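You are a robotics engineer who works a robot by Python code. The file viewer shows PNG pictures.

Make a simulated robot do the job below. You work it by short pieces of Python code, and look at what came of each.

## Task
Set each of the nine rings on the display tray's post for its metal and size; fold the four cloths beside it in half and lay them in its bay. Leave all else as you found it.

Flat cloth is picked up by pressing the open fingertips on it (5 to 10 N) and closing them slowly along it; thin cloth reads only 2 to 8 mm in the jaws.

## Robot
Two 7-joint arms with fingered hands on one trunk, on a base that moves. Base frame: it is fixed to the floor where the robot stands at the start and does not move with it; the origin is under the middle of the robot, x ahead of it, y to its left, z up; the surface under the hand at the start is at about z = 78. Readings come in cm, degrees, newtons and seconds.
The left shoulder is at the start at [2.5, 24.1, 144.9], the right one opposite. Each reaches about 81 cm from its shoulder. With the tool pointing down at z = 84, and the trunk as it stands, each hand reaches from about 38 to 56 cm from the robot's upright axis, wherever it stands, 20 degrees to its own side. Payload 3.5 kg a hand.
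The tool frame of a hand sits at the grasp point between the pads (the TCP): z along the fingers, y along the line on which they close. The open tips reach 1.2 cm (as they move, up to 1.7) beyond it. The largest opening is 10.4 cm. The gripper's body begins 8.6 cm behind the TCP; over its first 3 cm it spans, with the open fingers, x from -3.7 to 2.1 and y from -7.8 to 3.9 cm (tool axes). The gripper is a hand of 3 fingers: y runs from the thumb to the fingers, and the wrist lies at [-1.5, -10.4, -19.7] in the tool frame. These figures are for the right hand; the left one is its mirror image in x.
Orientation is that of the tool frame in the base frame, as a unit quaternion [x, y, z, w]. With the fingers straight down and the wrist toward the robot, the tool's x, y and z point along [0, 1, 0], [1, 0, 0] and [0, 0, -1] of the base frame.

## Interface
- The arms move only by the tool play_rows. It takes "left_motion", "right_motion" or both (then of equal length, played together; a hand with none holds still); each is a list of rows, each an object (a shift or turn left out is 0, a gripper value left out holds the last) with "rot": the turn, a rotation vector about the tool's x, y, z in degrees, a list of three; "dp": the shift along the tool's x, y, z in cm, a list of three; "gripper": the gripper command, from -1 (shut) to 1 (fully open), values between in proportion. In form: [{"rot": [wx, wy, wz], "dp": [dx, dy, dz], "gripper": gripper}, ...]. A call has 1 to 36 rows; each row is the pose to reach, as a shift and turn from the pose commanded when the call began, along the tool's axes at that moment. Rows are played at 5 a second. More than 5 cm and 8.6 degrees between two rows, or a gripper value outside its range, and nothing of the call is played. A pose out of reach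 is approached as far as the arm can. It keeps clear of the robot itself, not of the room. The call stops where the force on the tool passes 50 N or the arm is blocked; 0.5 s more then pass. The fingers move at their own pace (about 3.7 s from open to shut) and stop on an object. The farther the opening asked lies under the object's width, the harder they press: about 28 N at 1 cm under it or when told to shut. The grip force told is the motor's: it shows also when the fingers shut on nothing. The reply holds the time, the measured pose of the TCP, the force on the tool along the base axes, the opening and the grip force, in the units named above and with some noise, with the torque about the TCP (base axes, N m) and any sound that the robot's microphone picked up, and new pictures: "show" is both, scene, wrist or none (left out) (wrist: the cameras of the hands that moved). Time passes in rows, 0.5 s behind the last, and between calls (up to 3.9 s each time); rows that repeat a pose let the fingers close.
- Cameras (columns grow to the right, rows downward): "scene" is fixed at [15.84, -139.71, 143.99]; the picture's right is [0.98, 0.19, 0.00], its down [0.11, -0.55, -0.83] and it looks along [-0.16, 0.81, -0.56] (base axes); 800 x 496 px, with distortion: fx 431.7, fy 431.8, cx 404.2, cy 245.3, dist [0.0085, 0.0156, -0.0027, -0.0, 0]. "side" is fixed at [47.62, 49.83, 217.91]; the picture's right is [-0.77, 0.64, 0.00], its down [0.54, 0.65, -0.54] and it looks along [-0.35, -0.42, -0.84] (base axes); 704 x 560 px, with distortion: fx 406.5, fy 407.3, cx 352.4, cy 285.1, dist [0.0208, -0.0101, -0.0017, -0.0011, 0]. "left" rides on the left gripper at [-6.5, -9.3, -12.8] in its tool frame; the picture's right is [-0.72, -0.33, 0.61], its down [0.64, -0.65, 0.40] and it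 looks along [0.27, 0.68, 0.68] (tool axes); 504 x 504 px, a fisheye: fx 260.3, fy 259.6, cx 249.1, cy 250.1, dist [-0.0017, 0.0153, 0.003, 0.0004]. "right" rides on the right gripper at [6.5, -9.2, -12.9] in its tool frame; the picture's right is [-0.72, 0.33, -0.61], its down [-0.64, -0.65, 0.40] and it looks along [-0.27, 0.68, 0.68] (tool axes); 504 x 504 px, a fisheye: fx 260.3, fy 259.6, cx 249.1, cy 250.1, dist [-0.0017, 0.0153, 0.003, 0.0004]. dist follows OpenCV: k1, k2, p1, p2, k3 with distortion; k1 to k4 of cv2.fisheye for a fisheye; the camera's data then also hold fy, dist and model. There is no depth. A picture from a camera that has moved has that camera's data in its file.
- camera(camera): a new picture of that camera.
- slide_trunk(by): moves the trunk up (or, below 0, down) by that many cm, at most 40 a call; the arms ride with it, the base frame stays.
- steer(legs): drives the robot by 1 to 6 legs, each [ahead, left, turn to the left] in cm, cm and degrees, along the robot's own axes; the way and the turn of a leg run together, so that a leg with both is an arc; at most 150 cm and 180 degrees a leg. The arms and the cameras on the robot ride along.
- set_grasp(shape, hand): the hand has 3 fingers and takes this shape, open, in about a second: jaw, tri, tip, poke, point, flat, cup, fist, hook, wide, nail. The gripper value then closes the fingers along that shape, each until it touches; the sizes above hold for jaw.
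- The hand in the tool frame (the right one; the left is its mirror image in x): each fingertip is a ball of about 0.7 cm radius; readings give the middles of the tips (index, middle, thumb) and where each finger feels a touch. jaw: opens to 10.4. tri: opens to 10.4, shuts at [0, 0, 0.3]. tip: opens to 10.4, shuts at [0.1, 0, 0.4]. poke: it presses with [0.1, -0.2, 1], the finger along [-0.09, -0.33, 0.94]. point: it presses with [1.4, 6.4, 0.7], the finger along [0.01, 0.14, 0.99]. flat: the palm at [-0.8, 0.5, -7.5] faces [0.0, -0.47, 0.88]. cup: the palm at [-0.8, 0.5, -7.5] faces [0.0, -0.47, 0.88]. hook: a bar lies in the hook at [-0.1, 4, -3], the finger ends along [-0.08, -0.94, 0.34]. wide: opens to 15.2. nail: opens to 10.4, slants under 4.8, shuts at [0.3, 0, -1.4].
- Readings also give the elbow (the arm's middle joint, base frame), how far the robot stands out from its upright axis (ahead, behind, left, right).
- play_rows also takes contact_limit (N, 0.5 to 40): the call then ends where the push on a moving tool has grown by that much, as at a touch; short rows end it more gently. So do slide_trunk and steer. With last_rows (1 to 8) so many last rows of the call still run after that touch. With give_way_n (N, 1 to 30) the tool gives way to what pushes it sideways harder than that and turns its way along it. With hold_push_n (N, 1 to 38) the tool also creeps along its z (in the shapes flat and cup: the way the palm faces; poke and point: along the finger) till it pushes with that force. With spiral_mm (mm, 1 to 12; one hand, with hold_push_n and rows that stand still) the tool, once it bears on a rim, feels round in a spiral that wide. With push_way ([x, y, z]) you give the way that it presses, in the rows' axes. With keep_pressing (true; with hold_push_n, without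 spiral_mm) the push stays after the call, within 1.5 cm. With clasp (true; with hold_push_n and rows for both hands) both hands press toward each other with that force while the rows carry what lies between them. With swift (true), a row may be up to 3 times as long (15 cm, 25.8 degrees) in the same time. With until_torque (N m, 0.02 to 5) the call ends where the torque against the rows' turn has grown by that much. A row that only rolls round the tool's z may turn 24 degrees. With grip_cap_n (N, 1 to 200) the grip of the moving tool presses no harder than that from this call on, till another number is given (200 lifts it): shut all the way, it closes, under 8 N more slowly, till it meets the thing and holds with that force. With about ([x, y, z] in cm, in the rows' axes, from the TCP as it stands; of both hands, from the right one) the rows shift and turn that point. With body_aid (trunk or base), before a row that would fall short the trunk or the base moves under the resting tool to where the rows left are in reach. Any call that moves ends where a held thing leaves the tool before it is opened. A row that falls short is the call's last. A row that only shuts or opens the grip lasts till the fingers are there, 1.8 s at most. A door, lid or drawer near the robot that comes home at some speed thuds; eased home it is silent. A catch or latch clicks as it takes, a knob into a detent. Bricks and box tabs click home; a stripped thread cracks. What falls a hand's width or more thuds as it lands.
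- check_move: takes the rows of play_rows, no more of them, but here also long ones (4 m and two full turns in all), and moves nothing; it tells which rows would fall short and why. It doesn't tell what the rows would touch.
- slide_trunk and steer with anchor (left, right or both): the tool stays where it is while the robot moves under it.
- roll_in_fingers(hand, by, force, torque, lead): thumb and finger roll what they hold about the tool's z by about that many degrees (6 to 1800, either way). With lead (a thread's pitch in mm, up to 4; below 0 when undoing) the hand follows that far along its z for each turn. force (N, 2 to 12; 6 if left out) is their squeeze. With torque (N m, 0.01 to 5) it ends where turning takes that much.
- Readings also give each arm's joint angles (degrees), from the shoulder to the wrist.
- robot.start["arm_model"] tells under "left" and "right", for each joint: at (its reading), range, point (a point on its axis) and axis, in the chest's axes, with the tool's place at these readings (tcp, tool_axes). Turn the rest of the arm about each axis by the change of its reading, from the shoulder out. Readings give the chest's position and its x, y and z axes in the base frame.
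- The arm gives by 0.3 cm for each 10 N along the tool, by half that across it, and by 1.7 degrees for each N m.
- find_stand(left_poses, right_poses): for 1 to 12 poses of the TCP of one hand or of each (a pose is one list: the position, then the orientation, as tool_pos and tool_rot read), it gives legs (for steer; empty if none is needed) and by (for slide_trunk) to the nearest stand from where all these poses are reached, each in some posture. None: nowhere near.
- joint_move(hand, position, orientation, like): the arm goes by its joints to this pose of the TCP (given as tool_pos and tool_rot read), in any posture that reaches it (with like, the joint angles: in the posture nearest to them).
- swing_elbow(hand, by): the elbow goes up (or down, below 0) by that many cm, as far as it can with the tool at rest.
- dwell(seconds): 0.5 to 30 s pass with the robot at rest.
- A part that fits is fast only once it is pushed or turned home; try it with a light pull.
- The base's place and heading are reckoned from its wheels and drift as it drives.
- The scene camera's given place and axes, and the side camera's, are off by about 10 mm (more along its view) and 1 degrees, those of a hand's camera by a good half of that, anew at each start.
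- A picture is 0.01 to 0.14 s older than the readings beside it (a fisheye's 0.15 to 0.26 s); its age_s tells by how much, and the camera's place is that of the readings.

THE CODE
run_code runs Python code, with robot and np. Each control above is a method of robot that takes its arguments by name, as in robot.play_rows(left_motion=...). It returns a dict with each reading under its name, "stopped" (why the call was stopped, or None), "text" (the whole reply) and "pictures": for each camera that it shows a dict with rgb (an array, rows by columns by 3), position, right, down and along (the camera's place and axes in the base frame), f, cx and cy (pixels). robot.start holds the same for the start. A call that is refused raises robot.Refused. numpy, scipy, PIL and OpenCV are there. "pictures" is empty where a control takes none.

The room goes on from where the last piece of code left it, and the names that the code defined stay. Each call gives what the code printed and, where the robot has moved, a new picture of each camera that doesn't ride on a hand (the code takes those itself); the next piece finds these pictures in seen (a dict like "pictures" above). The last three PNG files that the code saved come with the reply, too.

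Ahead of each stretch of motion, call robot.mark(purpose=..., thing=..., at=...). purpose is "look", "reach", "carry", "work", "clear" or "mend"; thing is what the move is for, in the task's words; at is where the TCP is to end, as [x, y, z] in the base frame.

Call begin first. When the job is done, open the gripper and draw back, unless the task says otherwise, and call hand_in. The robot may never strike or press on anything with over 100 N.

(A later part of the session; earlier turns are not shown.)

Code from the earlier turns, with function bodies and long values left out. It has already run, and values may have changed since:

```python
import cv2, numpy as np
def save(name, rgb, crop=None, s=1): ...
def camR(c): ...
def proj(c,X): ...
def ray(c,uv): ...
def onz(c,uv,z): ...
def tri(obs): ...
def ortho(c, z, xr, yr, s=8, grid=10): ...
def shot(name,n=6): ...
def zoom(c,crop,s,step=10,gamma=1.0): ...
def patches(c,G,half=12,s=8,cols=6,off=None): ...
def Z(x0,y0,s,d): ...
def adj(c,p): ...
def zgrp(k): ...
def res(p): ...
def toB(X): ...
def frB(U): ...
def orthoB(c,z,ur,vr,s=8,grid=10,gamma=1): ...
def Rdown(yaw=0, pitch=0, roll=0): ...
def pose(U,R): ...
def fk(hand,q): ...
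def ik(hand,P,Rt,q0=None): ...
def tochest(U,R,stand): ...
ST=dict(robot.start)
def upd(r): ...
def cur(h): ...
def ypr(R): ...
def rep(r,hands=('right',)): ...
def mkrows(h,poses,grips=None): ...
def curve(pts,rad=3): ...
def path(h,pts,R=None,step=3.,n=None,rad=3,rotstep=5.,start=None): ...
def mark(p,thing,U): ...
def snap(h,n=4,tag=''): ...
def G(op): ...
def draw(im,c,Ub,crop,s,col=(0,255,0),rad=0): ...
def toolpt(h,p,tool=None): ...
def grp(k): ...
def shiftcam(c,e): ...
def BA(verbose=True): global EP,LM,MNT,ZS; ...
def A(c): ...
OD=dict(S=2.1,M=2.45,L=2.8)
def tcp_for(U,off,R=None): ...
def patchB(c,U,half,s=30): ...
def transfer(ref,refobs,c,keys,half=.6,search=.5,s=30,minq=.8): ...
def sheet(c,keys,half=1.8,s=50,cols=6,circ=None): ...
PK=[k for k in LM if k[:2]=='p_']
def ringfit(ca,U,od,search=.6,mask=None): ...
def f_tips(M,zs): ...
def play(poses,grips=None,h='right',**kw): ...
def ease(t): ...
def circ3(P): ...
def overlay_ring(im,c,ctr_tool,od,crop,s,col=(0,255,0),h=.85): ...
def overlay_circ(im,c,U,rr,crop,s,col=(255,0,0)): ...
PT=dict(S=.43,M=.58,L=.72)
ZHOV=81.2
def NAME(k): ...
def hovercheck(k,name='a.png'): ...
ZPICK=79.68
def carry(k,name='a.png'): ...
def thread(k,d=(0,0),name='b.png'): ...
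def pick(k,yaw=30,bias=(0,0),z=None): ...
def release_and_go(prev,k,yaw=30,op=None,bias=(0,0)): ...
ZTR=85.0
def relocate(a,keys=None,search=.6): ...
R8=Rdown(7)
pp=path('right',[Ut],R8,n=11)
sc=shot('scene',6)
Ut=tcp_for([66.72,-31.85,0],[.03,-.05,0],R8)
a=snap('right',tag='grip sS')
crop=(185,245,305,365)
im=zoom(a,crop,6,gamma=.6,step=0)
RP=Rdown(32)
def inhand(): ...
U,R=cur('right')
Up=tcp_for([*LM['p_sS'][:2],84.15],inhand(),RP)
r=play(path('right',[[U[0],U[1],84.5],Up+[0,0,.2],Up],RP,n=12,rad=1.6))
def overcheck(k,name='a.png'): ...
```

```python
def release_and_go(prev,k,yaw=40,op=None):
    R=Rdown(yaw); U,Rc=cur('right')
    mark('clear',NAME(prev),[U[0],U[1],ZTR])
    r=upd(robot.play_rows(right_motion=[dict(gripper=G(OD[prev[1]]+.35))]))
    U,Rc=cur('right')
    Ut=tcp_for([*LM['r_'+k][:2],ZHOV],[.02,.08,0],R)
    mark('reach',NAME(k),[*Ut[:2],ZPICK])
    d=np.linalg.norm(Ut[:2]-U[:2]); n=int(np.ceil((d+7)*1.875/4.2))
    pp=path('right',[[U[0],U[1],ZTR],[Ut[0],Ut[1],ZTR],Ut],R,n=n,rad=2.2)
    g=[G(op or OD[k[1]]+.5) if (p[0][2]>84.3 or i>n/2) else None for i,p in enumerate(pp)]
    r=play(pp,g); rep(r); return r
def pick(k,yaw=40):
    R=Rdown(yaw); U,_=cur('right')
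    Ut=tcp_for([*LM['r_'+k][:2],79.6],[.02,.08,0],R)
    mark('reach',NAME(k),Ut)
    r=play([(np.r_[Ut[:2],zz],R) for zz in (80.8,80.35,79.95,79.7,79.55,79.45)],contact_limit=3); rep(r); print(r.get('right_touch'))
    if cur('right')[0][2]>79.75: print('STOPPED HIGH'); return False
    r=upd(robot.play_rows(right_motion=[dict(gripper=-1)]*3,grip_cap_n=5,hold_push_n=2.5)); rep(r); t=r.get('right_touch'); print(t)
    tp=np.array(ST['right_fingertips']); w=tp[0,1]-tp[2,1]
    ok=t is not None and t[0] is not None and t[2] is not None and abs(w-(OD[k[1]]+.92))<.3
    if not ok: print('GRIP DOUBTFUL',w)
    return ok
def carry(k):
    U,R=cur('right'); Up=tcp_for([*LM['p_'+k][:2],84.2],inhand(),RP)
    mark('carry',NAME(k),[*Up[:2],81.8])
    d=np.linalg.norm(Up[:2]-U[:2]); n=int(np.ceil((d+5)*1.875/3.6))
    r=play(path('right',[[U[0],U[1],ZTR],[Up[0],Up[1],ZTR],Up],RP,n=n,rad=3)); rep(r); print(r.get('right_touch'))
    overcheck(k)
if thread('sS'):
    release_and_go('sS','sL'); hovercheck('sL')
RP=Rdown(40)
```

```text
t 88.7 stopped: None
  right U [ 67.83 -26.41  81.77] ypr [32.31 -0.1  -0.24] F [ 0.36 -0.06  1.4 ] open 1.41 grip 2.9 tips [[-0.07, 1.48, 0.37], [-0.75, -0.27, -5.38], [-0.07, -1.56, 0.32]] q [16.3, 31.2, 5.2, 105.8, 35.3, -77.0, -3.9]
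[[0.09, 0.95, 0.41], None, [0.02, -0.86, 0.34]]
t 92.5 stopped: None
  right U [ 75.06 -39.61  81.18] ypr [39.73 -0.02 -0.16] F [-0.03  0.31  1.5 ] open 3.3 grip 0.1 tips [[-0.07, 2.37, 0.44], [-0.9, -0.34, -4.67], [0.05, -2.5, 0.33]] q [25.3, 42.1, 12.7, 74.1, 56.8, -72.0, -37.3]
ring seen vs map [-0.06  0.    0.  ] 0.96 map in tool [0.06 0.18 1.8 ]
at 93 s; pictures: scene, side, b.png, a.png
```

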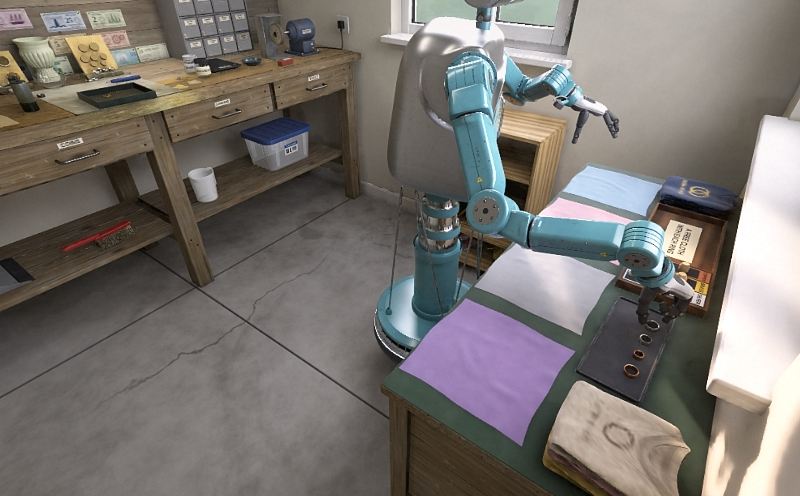

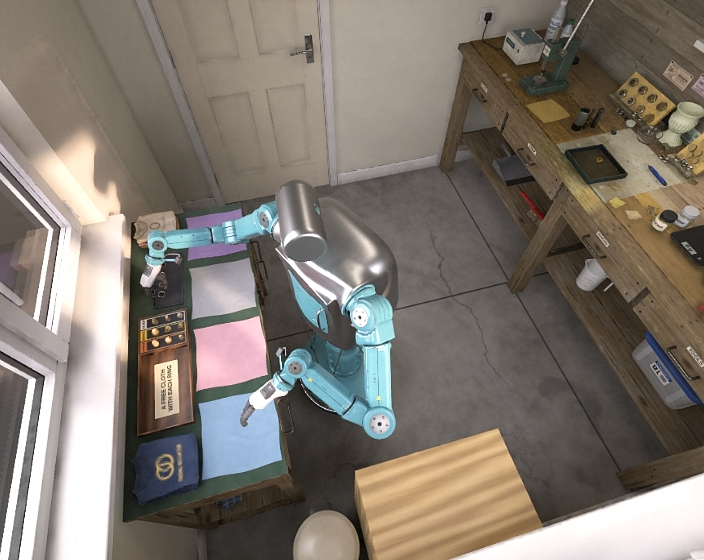

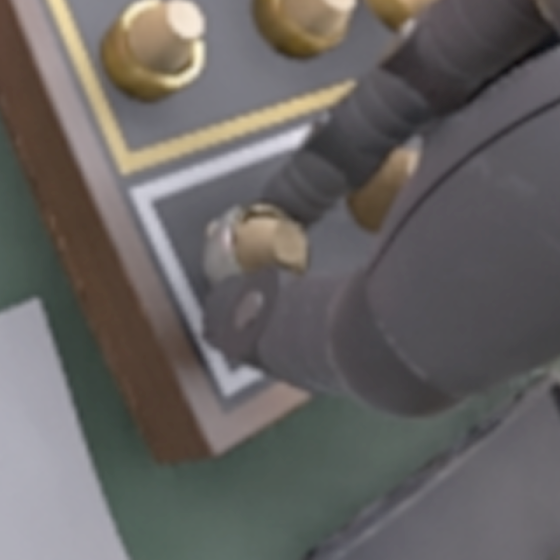

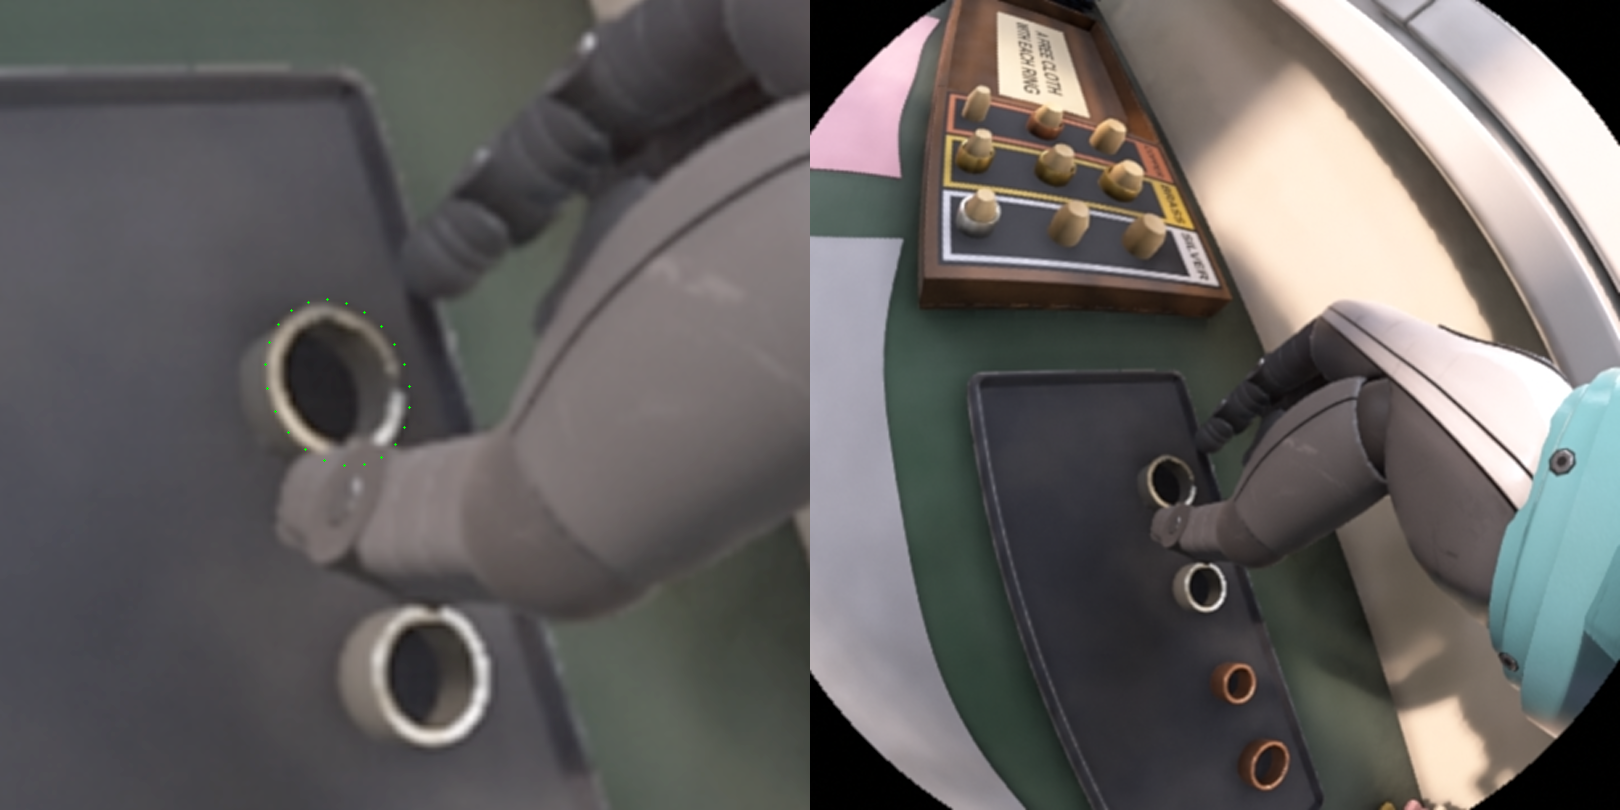

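```python
LM['r_sL'][0]-=.05
if pick('sL'): carry('sL')
```

```text
t 93.9 stopped: None
  right U [ 75.04 -39.48  79.61] ypr [40.3   0.11  0.23] F [ 0.31 -0.19  3.  ] open 3.32 grip 0.0 tips [[-0.07, 2.37, 0.44], [-0.9, -0.34, -4.67], [0.05, -2.5, 0.33]] q [25.5, 41.1, 12.2, 71.4, 57.3, -70.3, -39.7]
[None, None, [0.37, -2.83, 1.21]]
t 95.5 stopped: None
  right U [ 75.   -39.46  79.64] ypr [40.3   0.11  0.23] F [-0.01  0.76  3.3 ] open 2.12 grip 2.8 tips [[0.05, 1.9, 0.38], [-0.86, -0.46, -5.43], [-0.03, -1.89, 0.27]] q [25.3, 41.1, 12.3, 71.6, 57.4, -70.3, -39.6]
[[0.08, 1.54, 0.72], None, [-0.13, -1.17, 0.31]]
t 98.1 stopped: None
  right U [ 77.01 -26.37  84.13] ypr [39.8  -0.02 -0.16] F [0.13 0.93 0.7 ] open 2.12 grip 2.7 tips [[0.05, 1.9, 0.38], [-0.8, -0.28, -5.42], [-0.01, -1.79, 0.33]] q [37.7, 33.7, -1.4, 79.2, 44.5, -74.3, -20.4]
[[-0.02, 1.39, 0.41], None, [-0.06, -1.25, 0.24]]
at 98 s; pictures: scene, side, a.png
```

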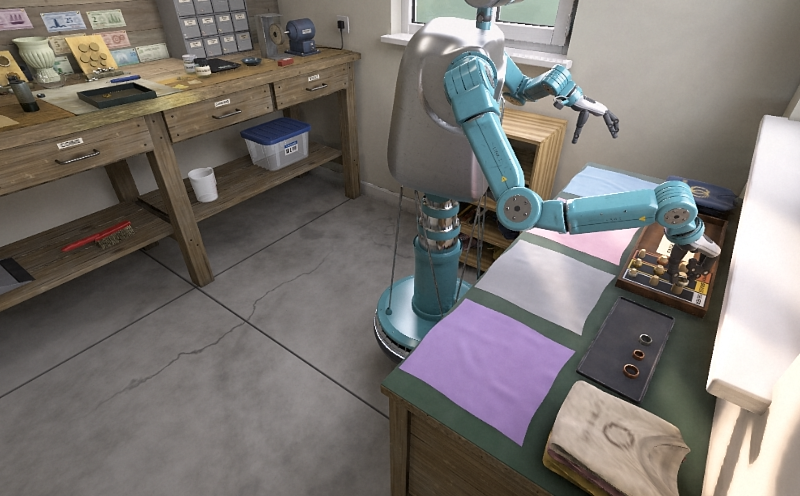

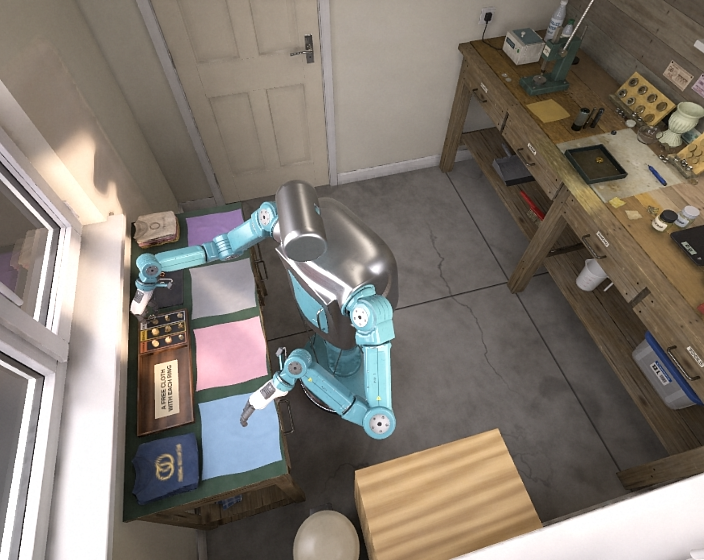

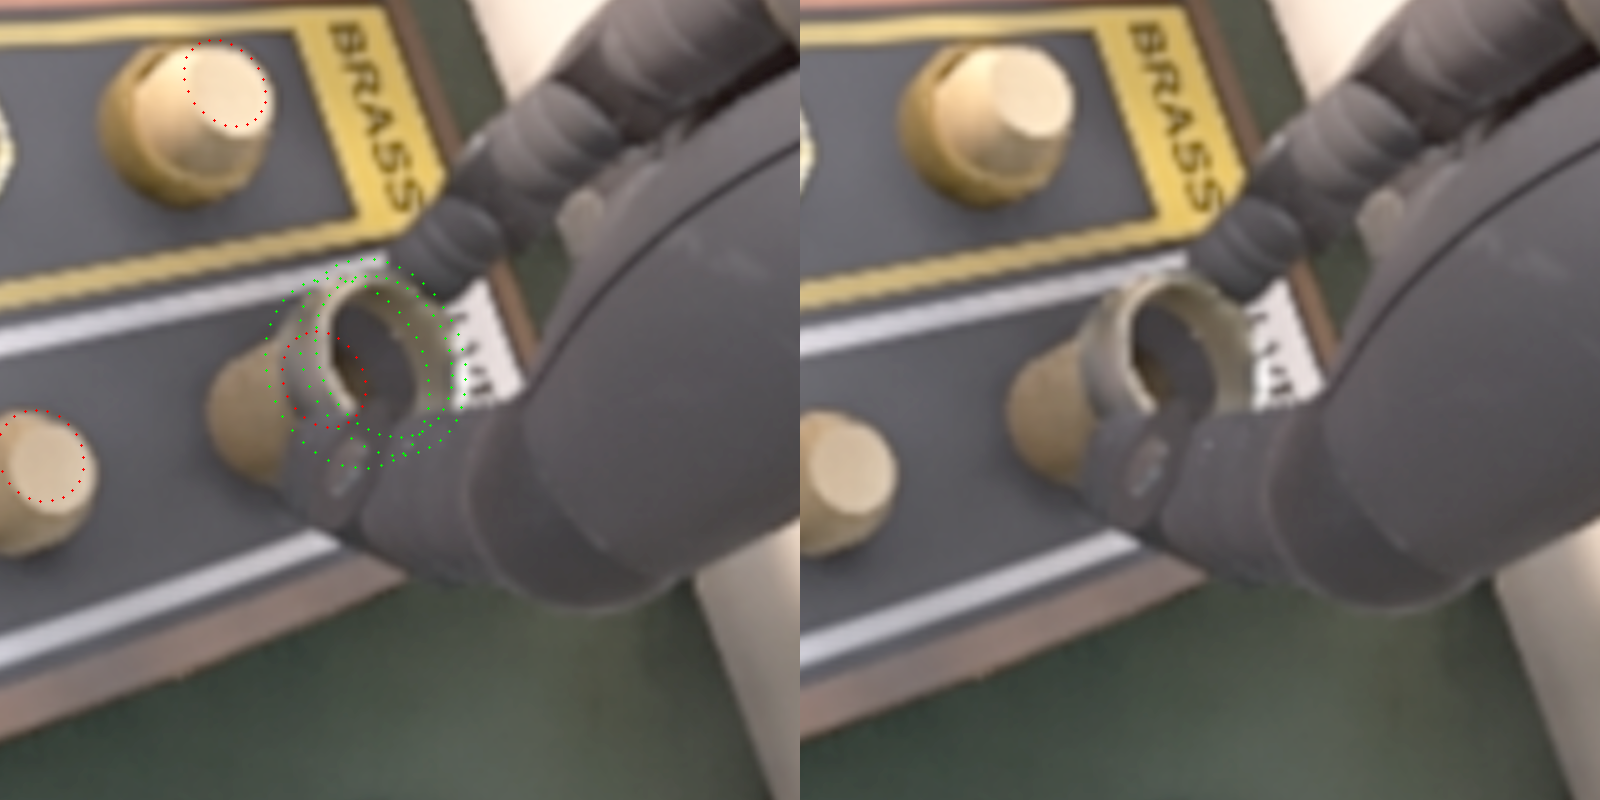

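```python
if thread('sL',d=(-.05,-.04)):
    release_and_go('sL','sM'); hovercheck('sM')
```

```text
t 99.8 stopped: None
  right U [ 76.95 -26.29  81.81] ypr [39.8  -0.04 -0.32] F [-0.49 -1.1   1.2 ] open 2.12 grip 3.3 tips [[0.05, 1.9, 0.38], [-0.8, -0.28, -5.42], [-0.01, -1.79, 0.33]] q [36.3, 32.7, -1.8, 77.0, 44.0, -71.0, -21.9]
[[0.02, 1.34, 0.39], None, [-0.08, -1.19, 0.26]]
t 104.2 stopped: None
  right U [ 74.97 -44.51  81.09] ypr [40.21  0.09  0.07] F [-0.04  0.09  1.4 ] open 2.65 grip 0.1 tips [[0.01, 2.18, 0.38], [-0.8, -0.43, -4.78], [-0.07, -2.28, 0.41]] q [25.0, 45.6, 15.9, 67.0, 62.1, -72.4, -45.6]
ring seen vs map [-0.03  0.06  0.  ] 0.94 map in tool [0.05 0.   1.71]
at 104 s; pictures: scene, side, b.png, a.png
```

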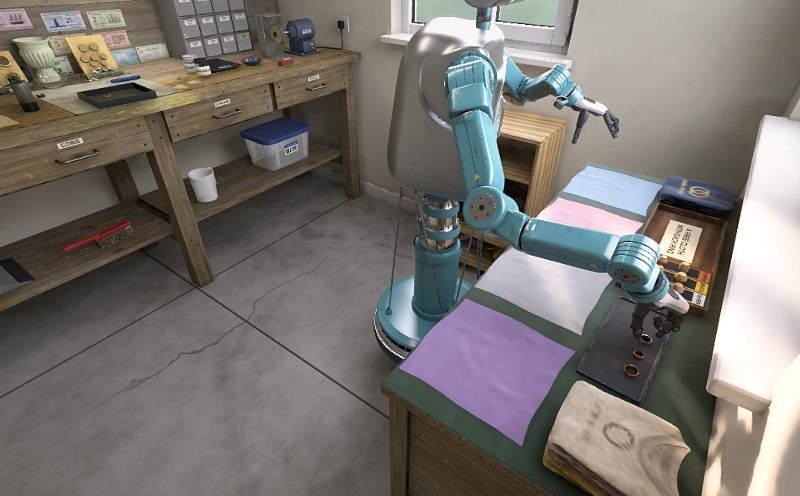

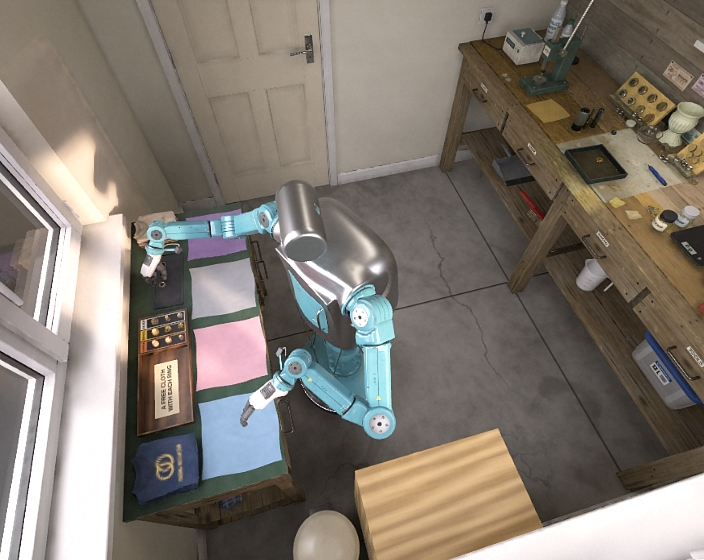

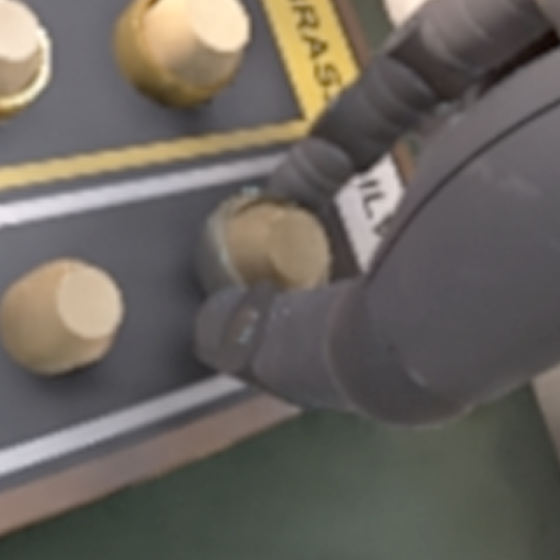

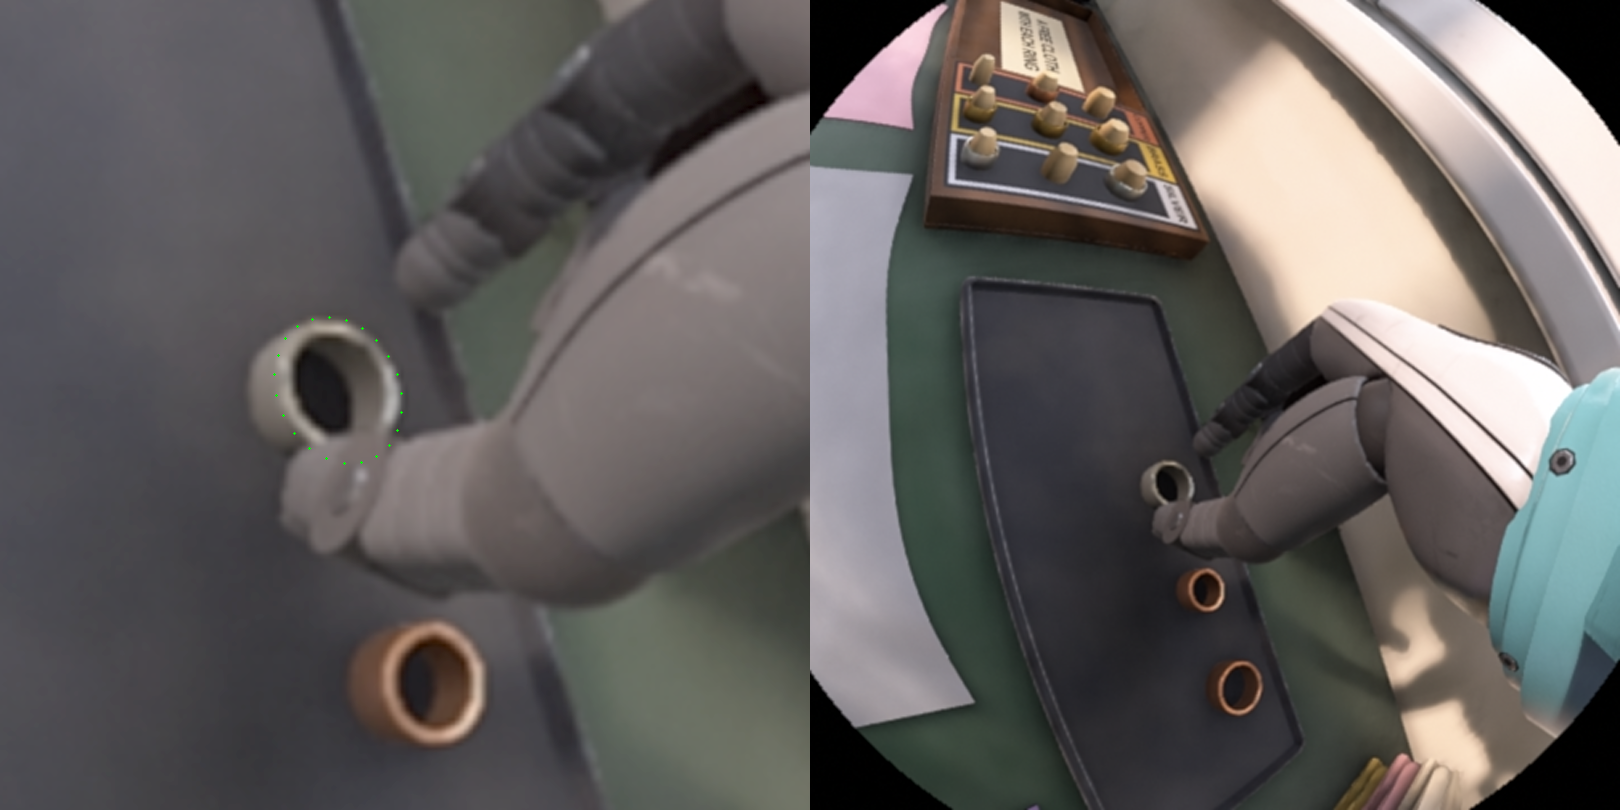

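```python
LM['r_sM'][:2]+=[-.03,.04]
def inhand(): return np.array([0,.02,0])
if pick('sM'): carry('sM')
```

```text
t 106.1 stopped: stopped in row 6 (right hand): the force on the tool changed by as much as was asked; the commanded pose now lies on the row's line, as far along as the tool got
  right U [ 74.83 -44.5   79.65] ypr [40.21  0.09  0.07] F [-0.53  0.2   2.2 ] open 3.09 grip 0.0 tips [[0.01, 2.17, 0.26], [-0.8, -0.43, -4.78], [-0.07, -2.28, 0.41]] q [24.6, 44.7, 15.7, 65.4, 62.1, -70.8, -47.2]
[None, None, [0.29, -2.6, 1.18]]
t 107.5 stopped: None
  right U [ 74.83 -44.51  79.64] ypr [40.21  0.09  0.07] F [0.16 0.62 3.1 ] open 1.79 grip 3.1 tips [[0.03, 1.83, 0.38], [-0.81, -0.41, -5.36], [0.05, -1.59, 0.32]] q [24.6, 44.7, 15.7, 65.3, 62.1, -70.7, -47.3]
[[0.08, 1.43, 0.51], None, [0.1, -1.21, 0.51]]
t 110.5 stopped: None
  right U [ 72.39 -26.27  84.19] ypr [39.73  0.14  0.39] F [ 0.53 -0.2   1.3 ] open 1.79 grip 2.9 tips [[0.03, 1.83, 0.38], [-0.81, -0.41, -5.36], [0.05, -1.59, 0.32]] q [27.9, 35.3, 1.3, 93.2, 45.1, -76.7, -13.8]
[[0.07, 1.25, 0.41], None, [0.02, -1.02, 0.25]]
at 111 s; pictures: scene, side, a.png
```

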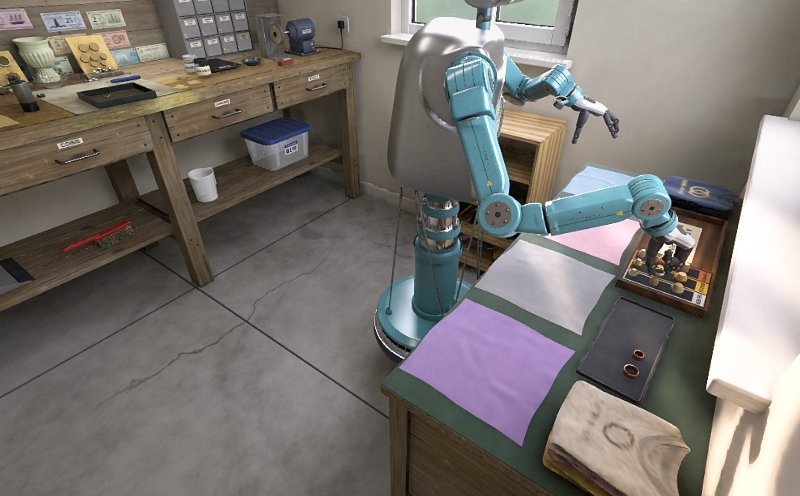

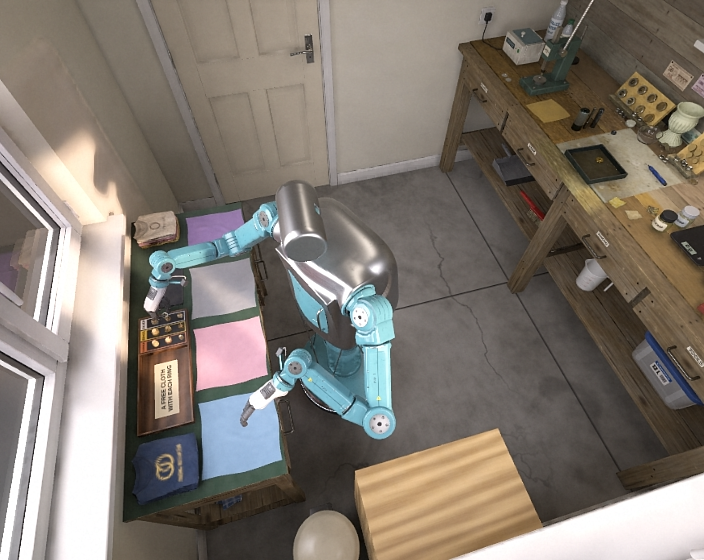

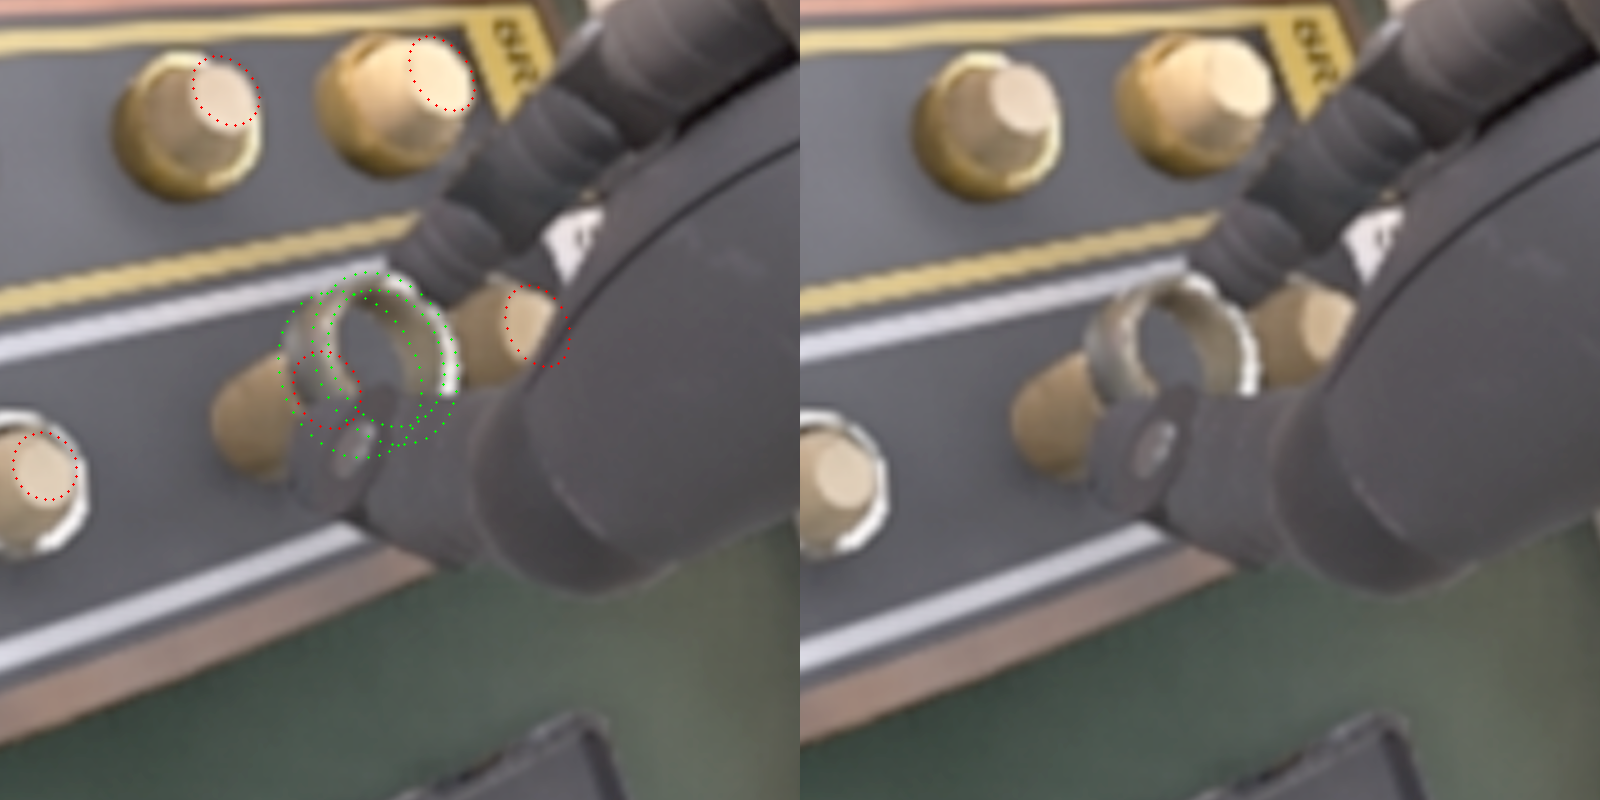

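```python
if thread('sM',d=(-.04,.03)):
    release_and_go('sM','cS',yaw=32); hovercheck('cS')
```

```text
t 112.2 stopped: None
  right U [ 72.27 -26.4   81.81] ypr [40.21 -0.02 -0.16] F [ 0.52 -0.42  2.1 ] open 1.79 grip 3.5 tips [[0.03, 1.83, 0.38], [-0.81, -0.41, -5.36], [0.05, -1.59, 0.32]] q [26.0, 34.6, 0.8, 91.2, 44.5, -73.2, -15.9]
[[0.1, 1.31, 0.43], None, [-0.06, -0.99, 0.24]]
t 116.9 stopped: None
  right U [ 74.59 -49.56  81.23] ypr [32.07 -0.17 -0.15] F [ 0.62 -0.16  1.5 ] open 2.64 grip 0.0 tips [[-0.01, 2.12, 0.45], [-0.94, -0.37, -4.82], [0.11, -2.14, 0.31]] q [20.9, 48.5, 20.2, 65.3, 62.3, -69.7, -42.4]
ring seen vs map [-0.05  0.05  0.  ] 1.0 map in tool [0.01 0.18 1.85]
at 117 s; pictures: scene, side, b.png, a.png
```

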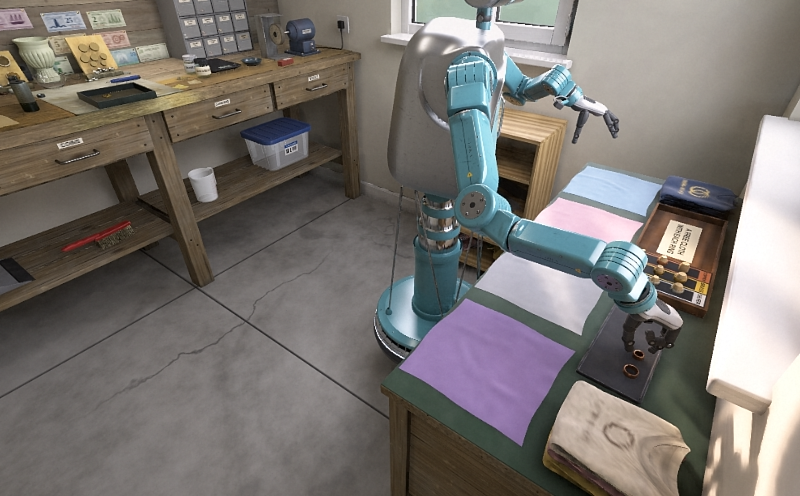

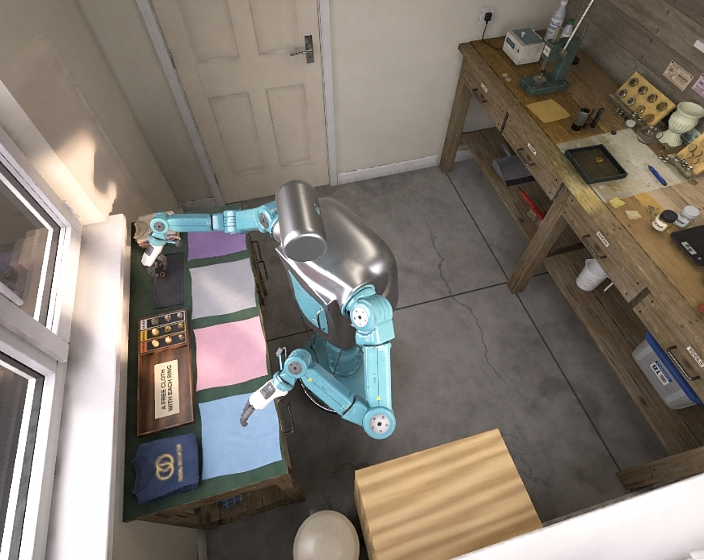

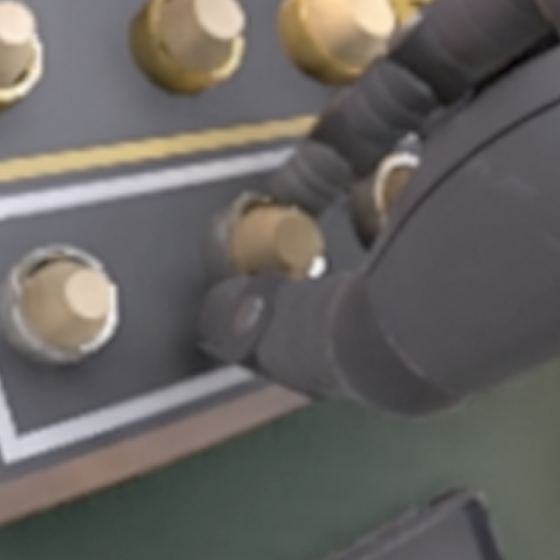

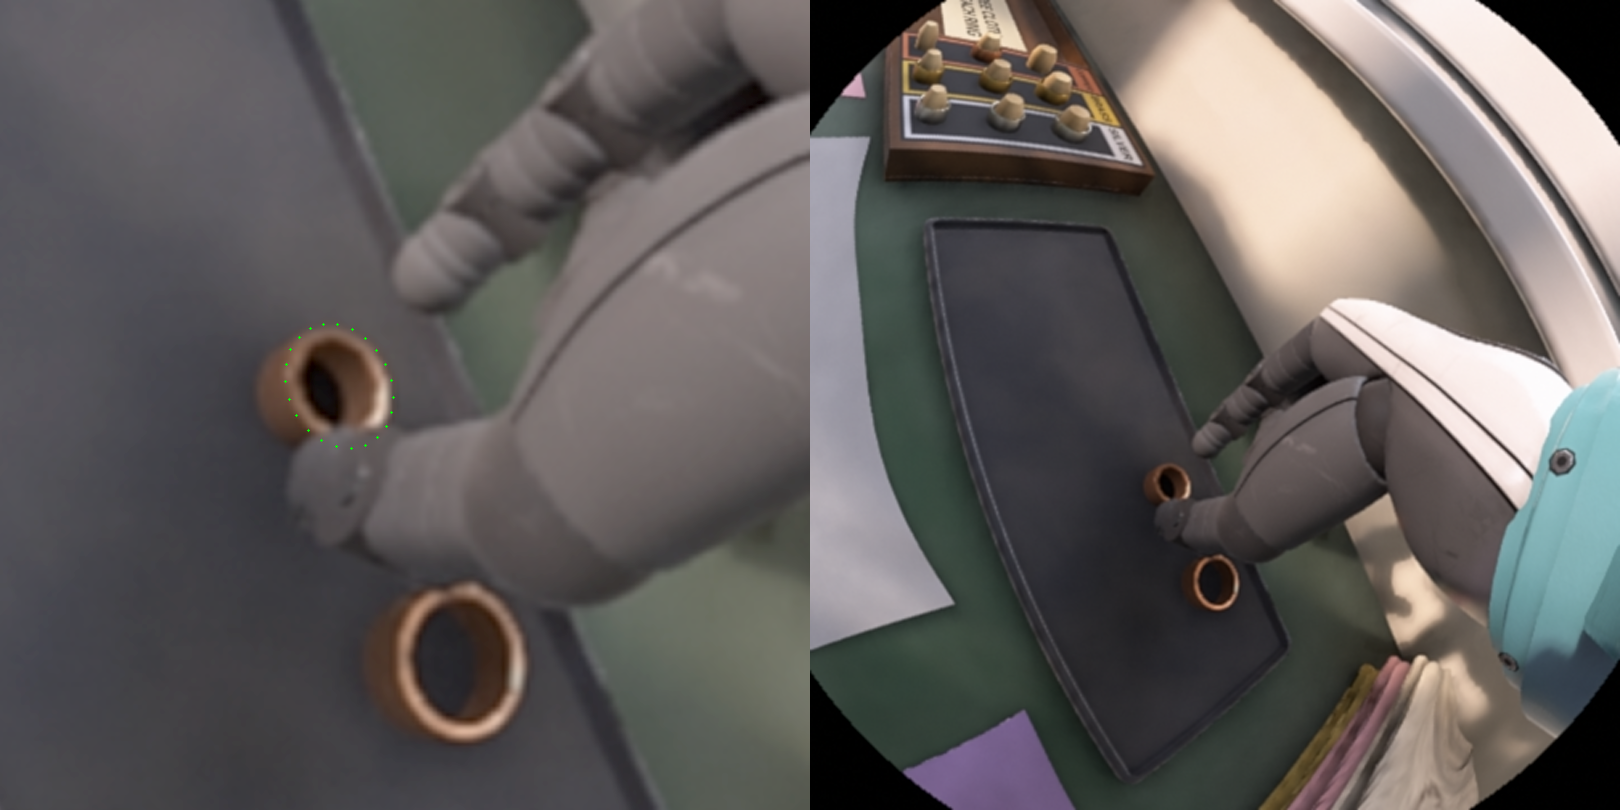

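```python
LM['r_cS'][:2]+=[-.04,.04]
if pick('cS',yaw=32): carry('cS')
```

```text
t 119.0 stopped: stopped in row 6 (right hand): the force on the tool changed by as much as was asked; the commanded pose now lies on the row's line, as far along as the tool got
  right U [ 74.71 -49.44  79.66] ypr [32.07 -0.09 -0.08] F [-0.38  0.6   2.3 ] open 2.5 grip 0.1 tips [[0.06, 1.93, 0.4], [-0.94, -0.37, -4.82], [0.11, -2.14, 0.31]] q [21.6, 47.4, 19.4, 62.7, 62.2, -67.9, -44.4]
[[0.13, 2.24, 1.29], None, None]
t 120.5 stopped: None
  right U [ 74.71 -49.47  79.69] ypr [32.07 -0.09 -0.08] F [-0.28 -0.35  2.3 ] open 1.1 grip 3.2 tips [[-0.04, 1.31, 0.54], [-0.91, -0.32, -5.48], [0.01, -1.68, 0.38]] q [21.6, 47.4, 19.4, 62.7, 62.1, -67.9, -44.4]
[[0.05, 0.93, 0.6], None, [0.18, -1.12, 0.32]]
t 124.7 stopped: None
  right U [ 67.83 -16.77  84.3 ] ypr [39.8   0.02  0.16] F [-0.28 -0.35  0.9 ] open 1.38 grip 3.2 tips [[-0.05, 1.4, 0.36], [-0.94, -0.33, -5.4], [0.05, -1.63, 0.32]] q [28.7, 27.9, -8.9, 103.7, 33.2, -80.4, 0.2]
[[0.0, 0.88, 0.36], None, [0.14, -1.05, 0.27]]
at 125 s; pictures: scene, side, a.png
```

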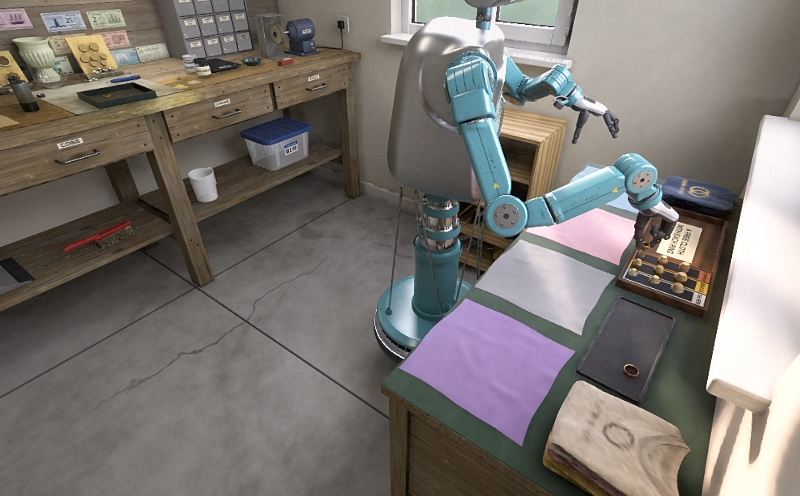

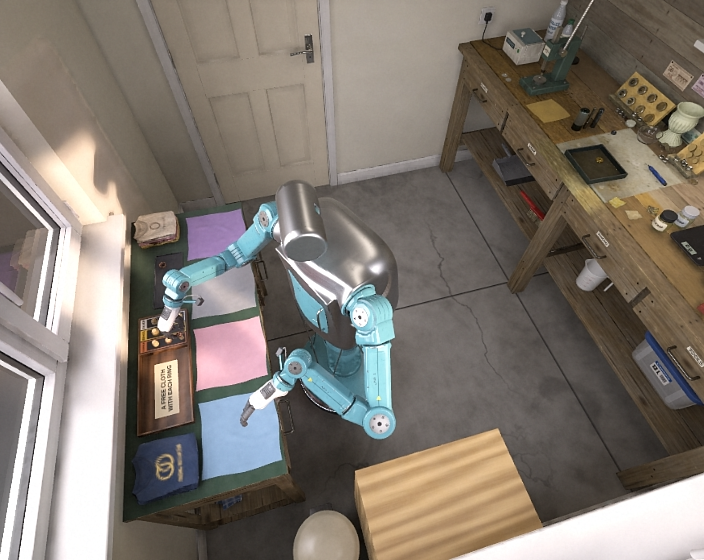

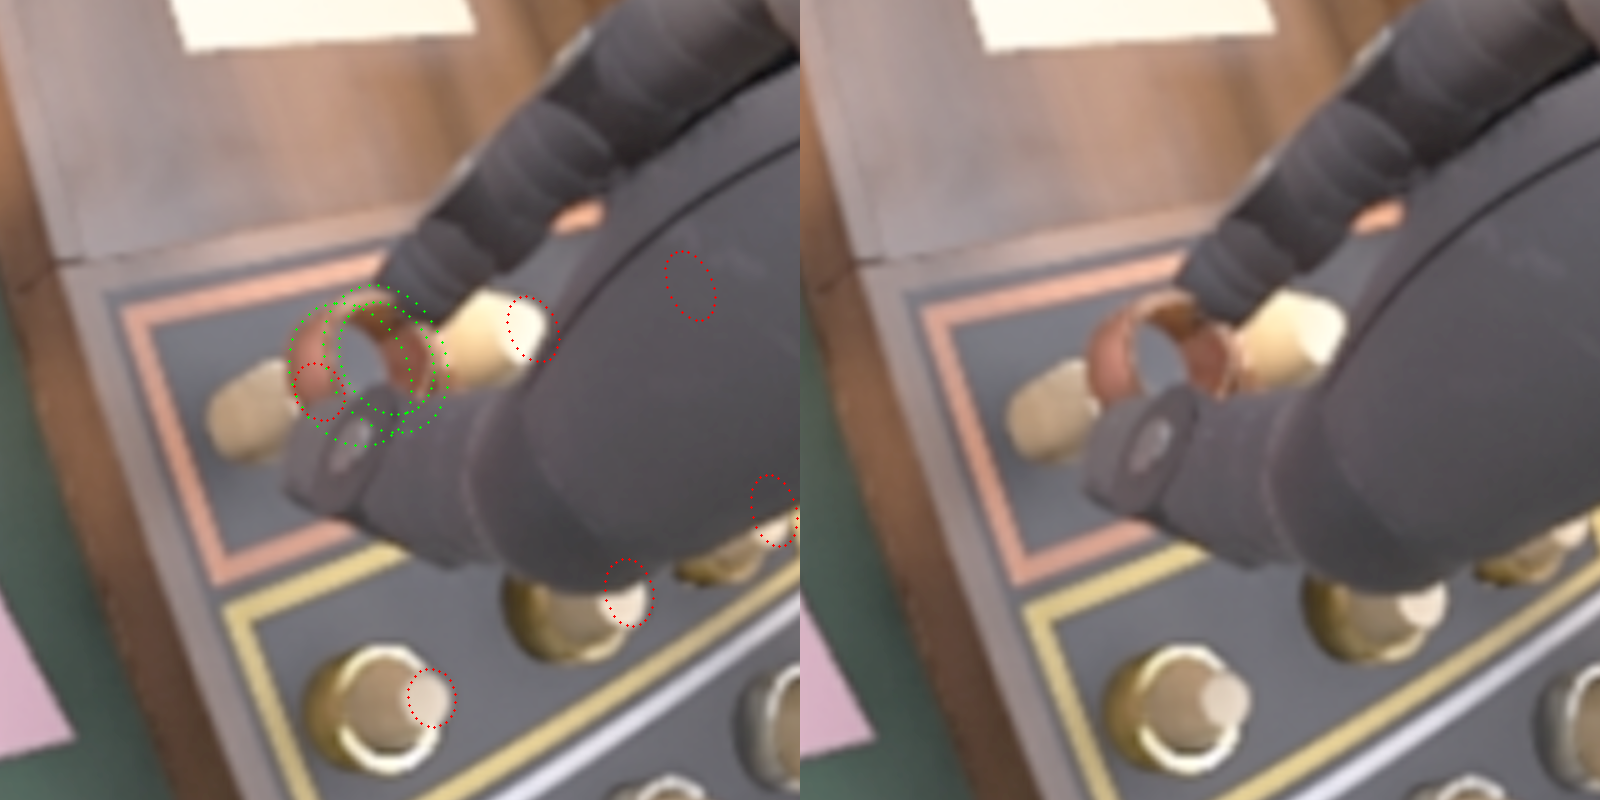

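```python
print(robot.check_move(right_motion=mkrows('right',[(np.array([74.5,-54.5,85.]),Rdown(36)),(np.array([74.5,-54.5,79.4]),Rdown(36))]))['text'])
if thread('cS',d=(.02,-.07)):
    release_and_go('cS','cL',yaw=36); hovercheck('cL')
```

```text
every row is in reach
right fingertips at the last pose, as now bent (base frame): [[46.9, -80.0, 78.9], [45.4, -81.2, 84.7], [43.9, -80.6, 79.0]]
t 126.5 stopped: None
  right U [ 67.78 -16.84  81.69] ypr [39.8  -0.16  0.02] F [0.32 0.26 2.  ] open 1.39 grip 3.3 tips [[-0.05, 1.4, 0.36], [-0.94, -0.33, -5.4], [0.06, -1.55, 0.32]] q [26.6, 27.3, -9.4, 101.2, 32.2, -76.2, -1.0]
[[0.06, 0.88, 0.42], None, [0.04, -0.98, 0.27]]
t 132.4 stopped: None
  right U [ 74.51 -54.55  81.14] ypr [36.13  0.09  0.07] F [ 0.57 -0.29  1.  ] open 2.99 grip 0.1 tips [[0.14, 2.39, 0.37], [-0.89, -0.37, -4.68], [-0.03, -2.44, 0.28]] q [26.8, 53.5, 18.3, 49.1, 70.1, -71.0, -58.6]
ring seen vs map [-0.27 -0.02  0.  ] 0.88 map in tool [0.02 0.06 1.76]
at 132 s; pictures: scene, side, b.png, a.png
```

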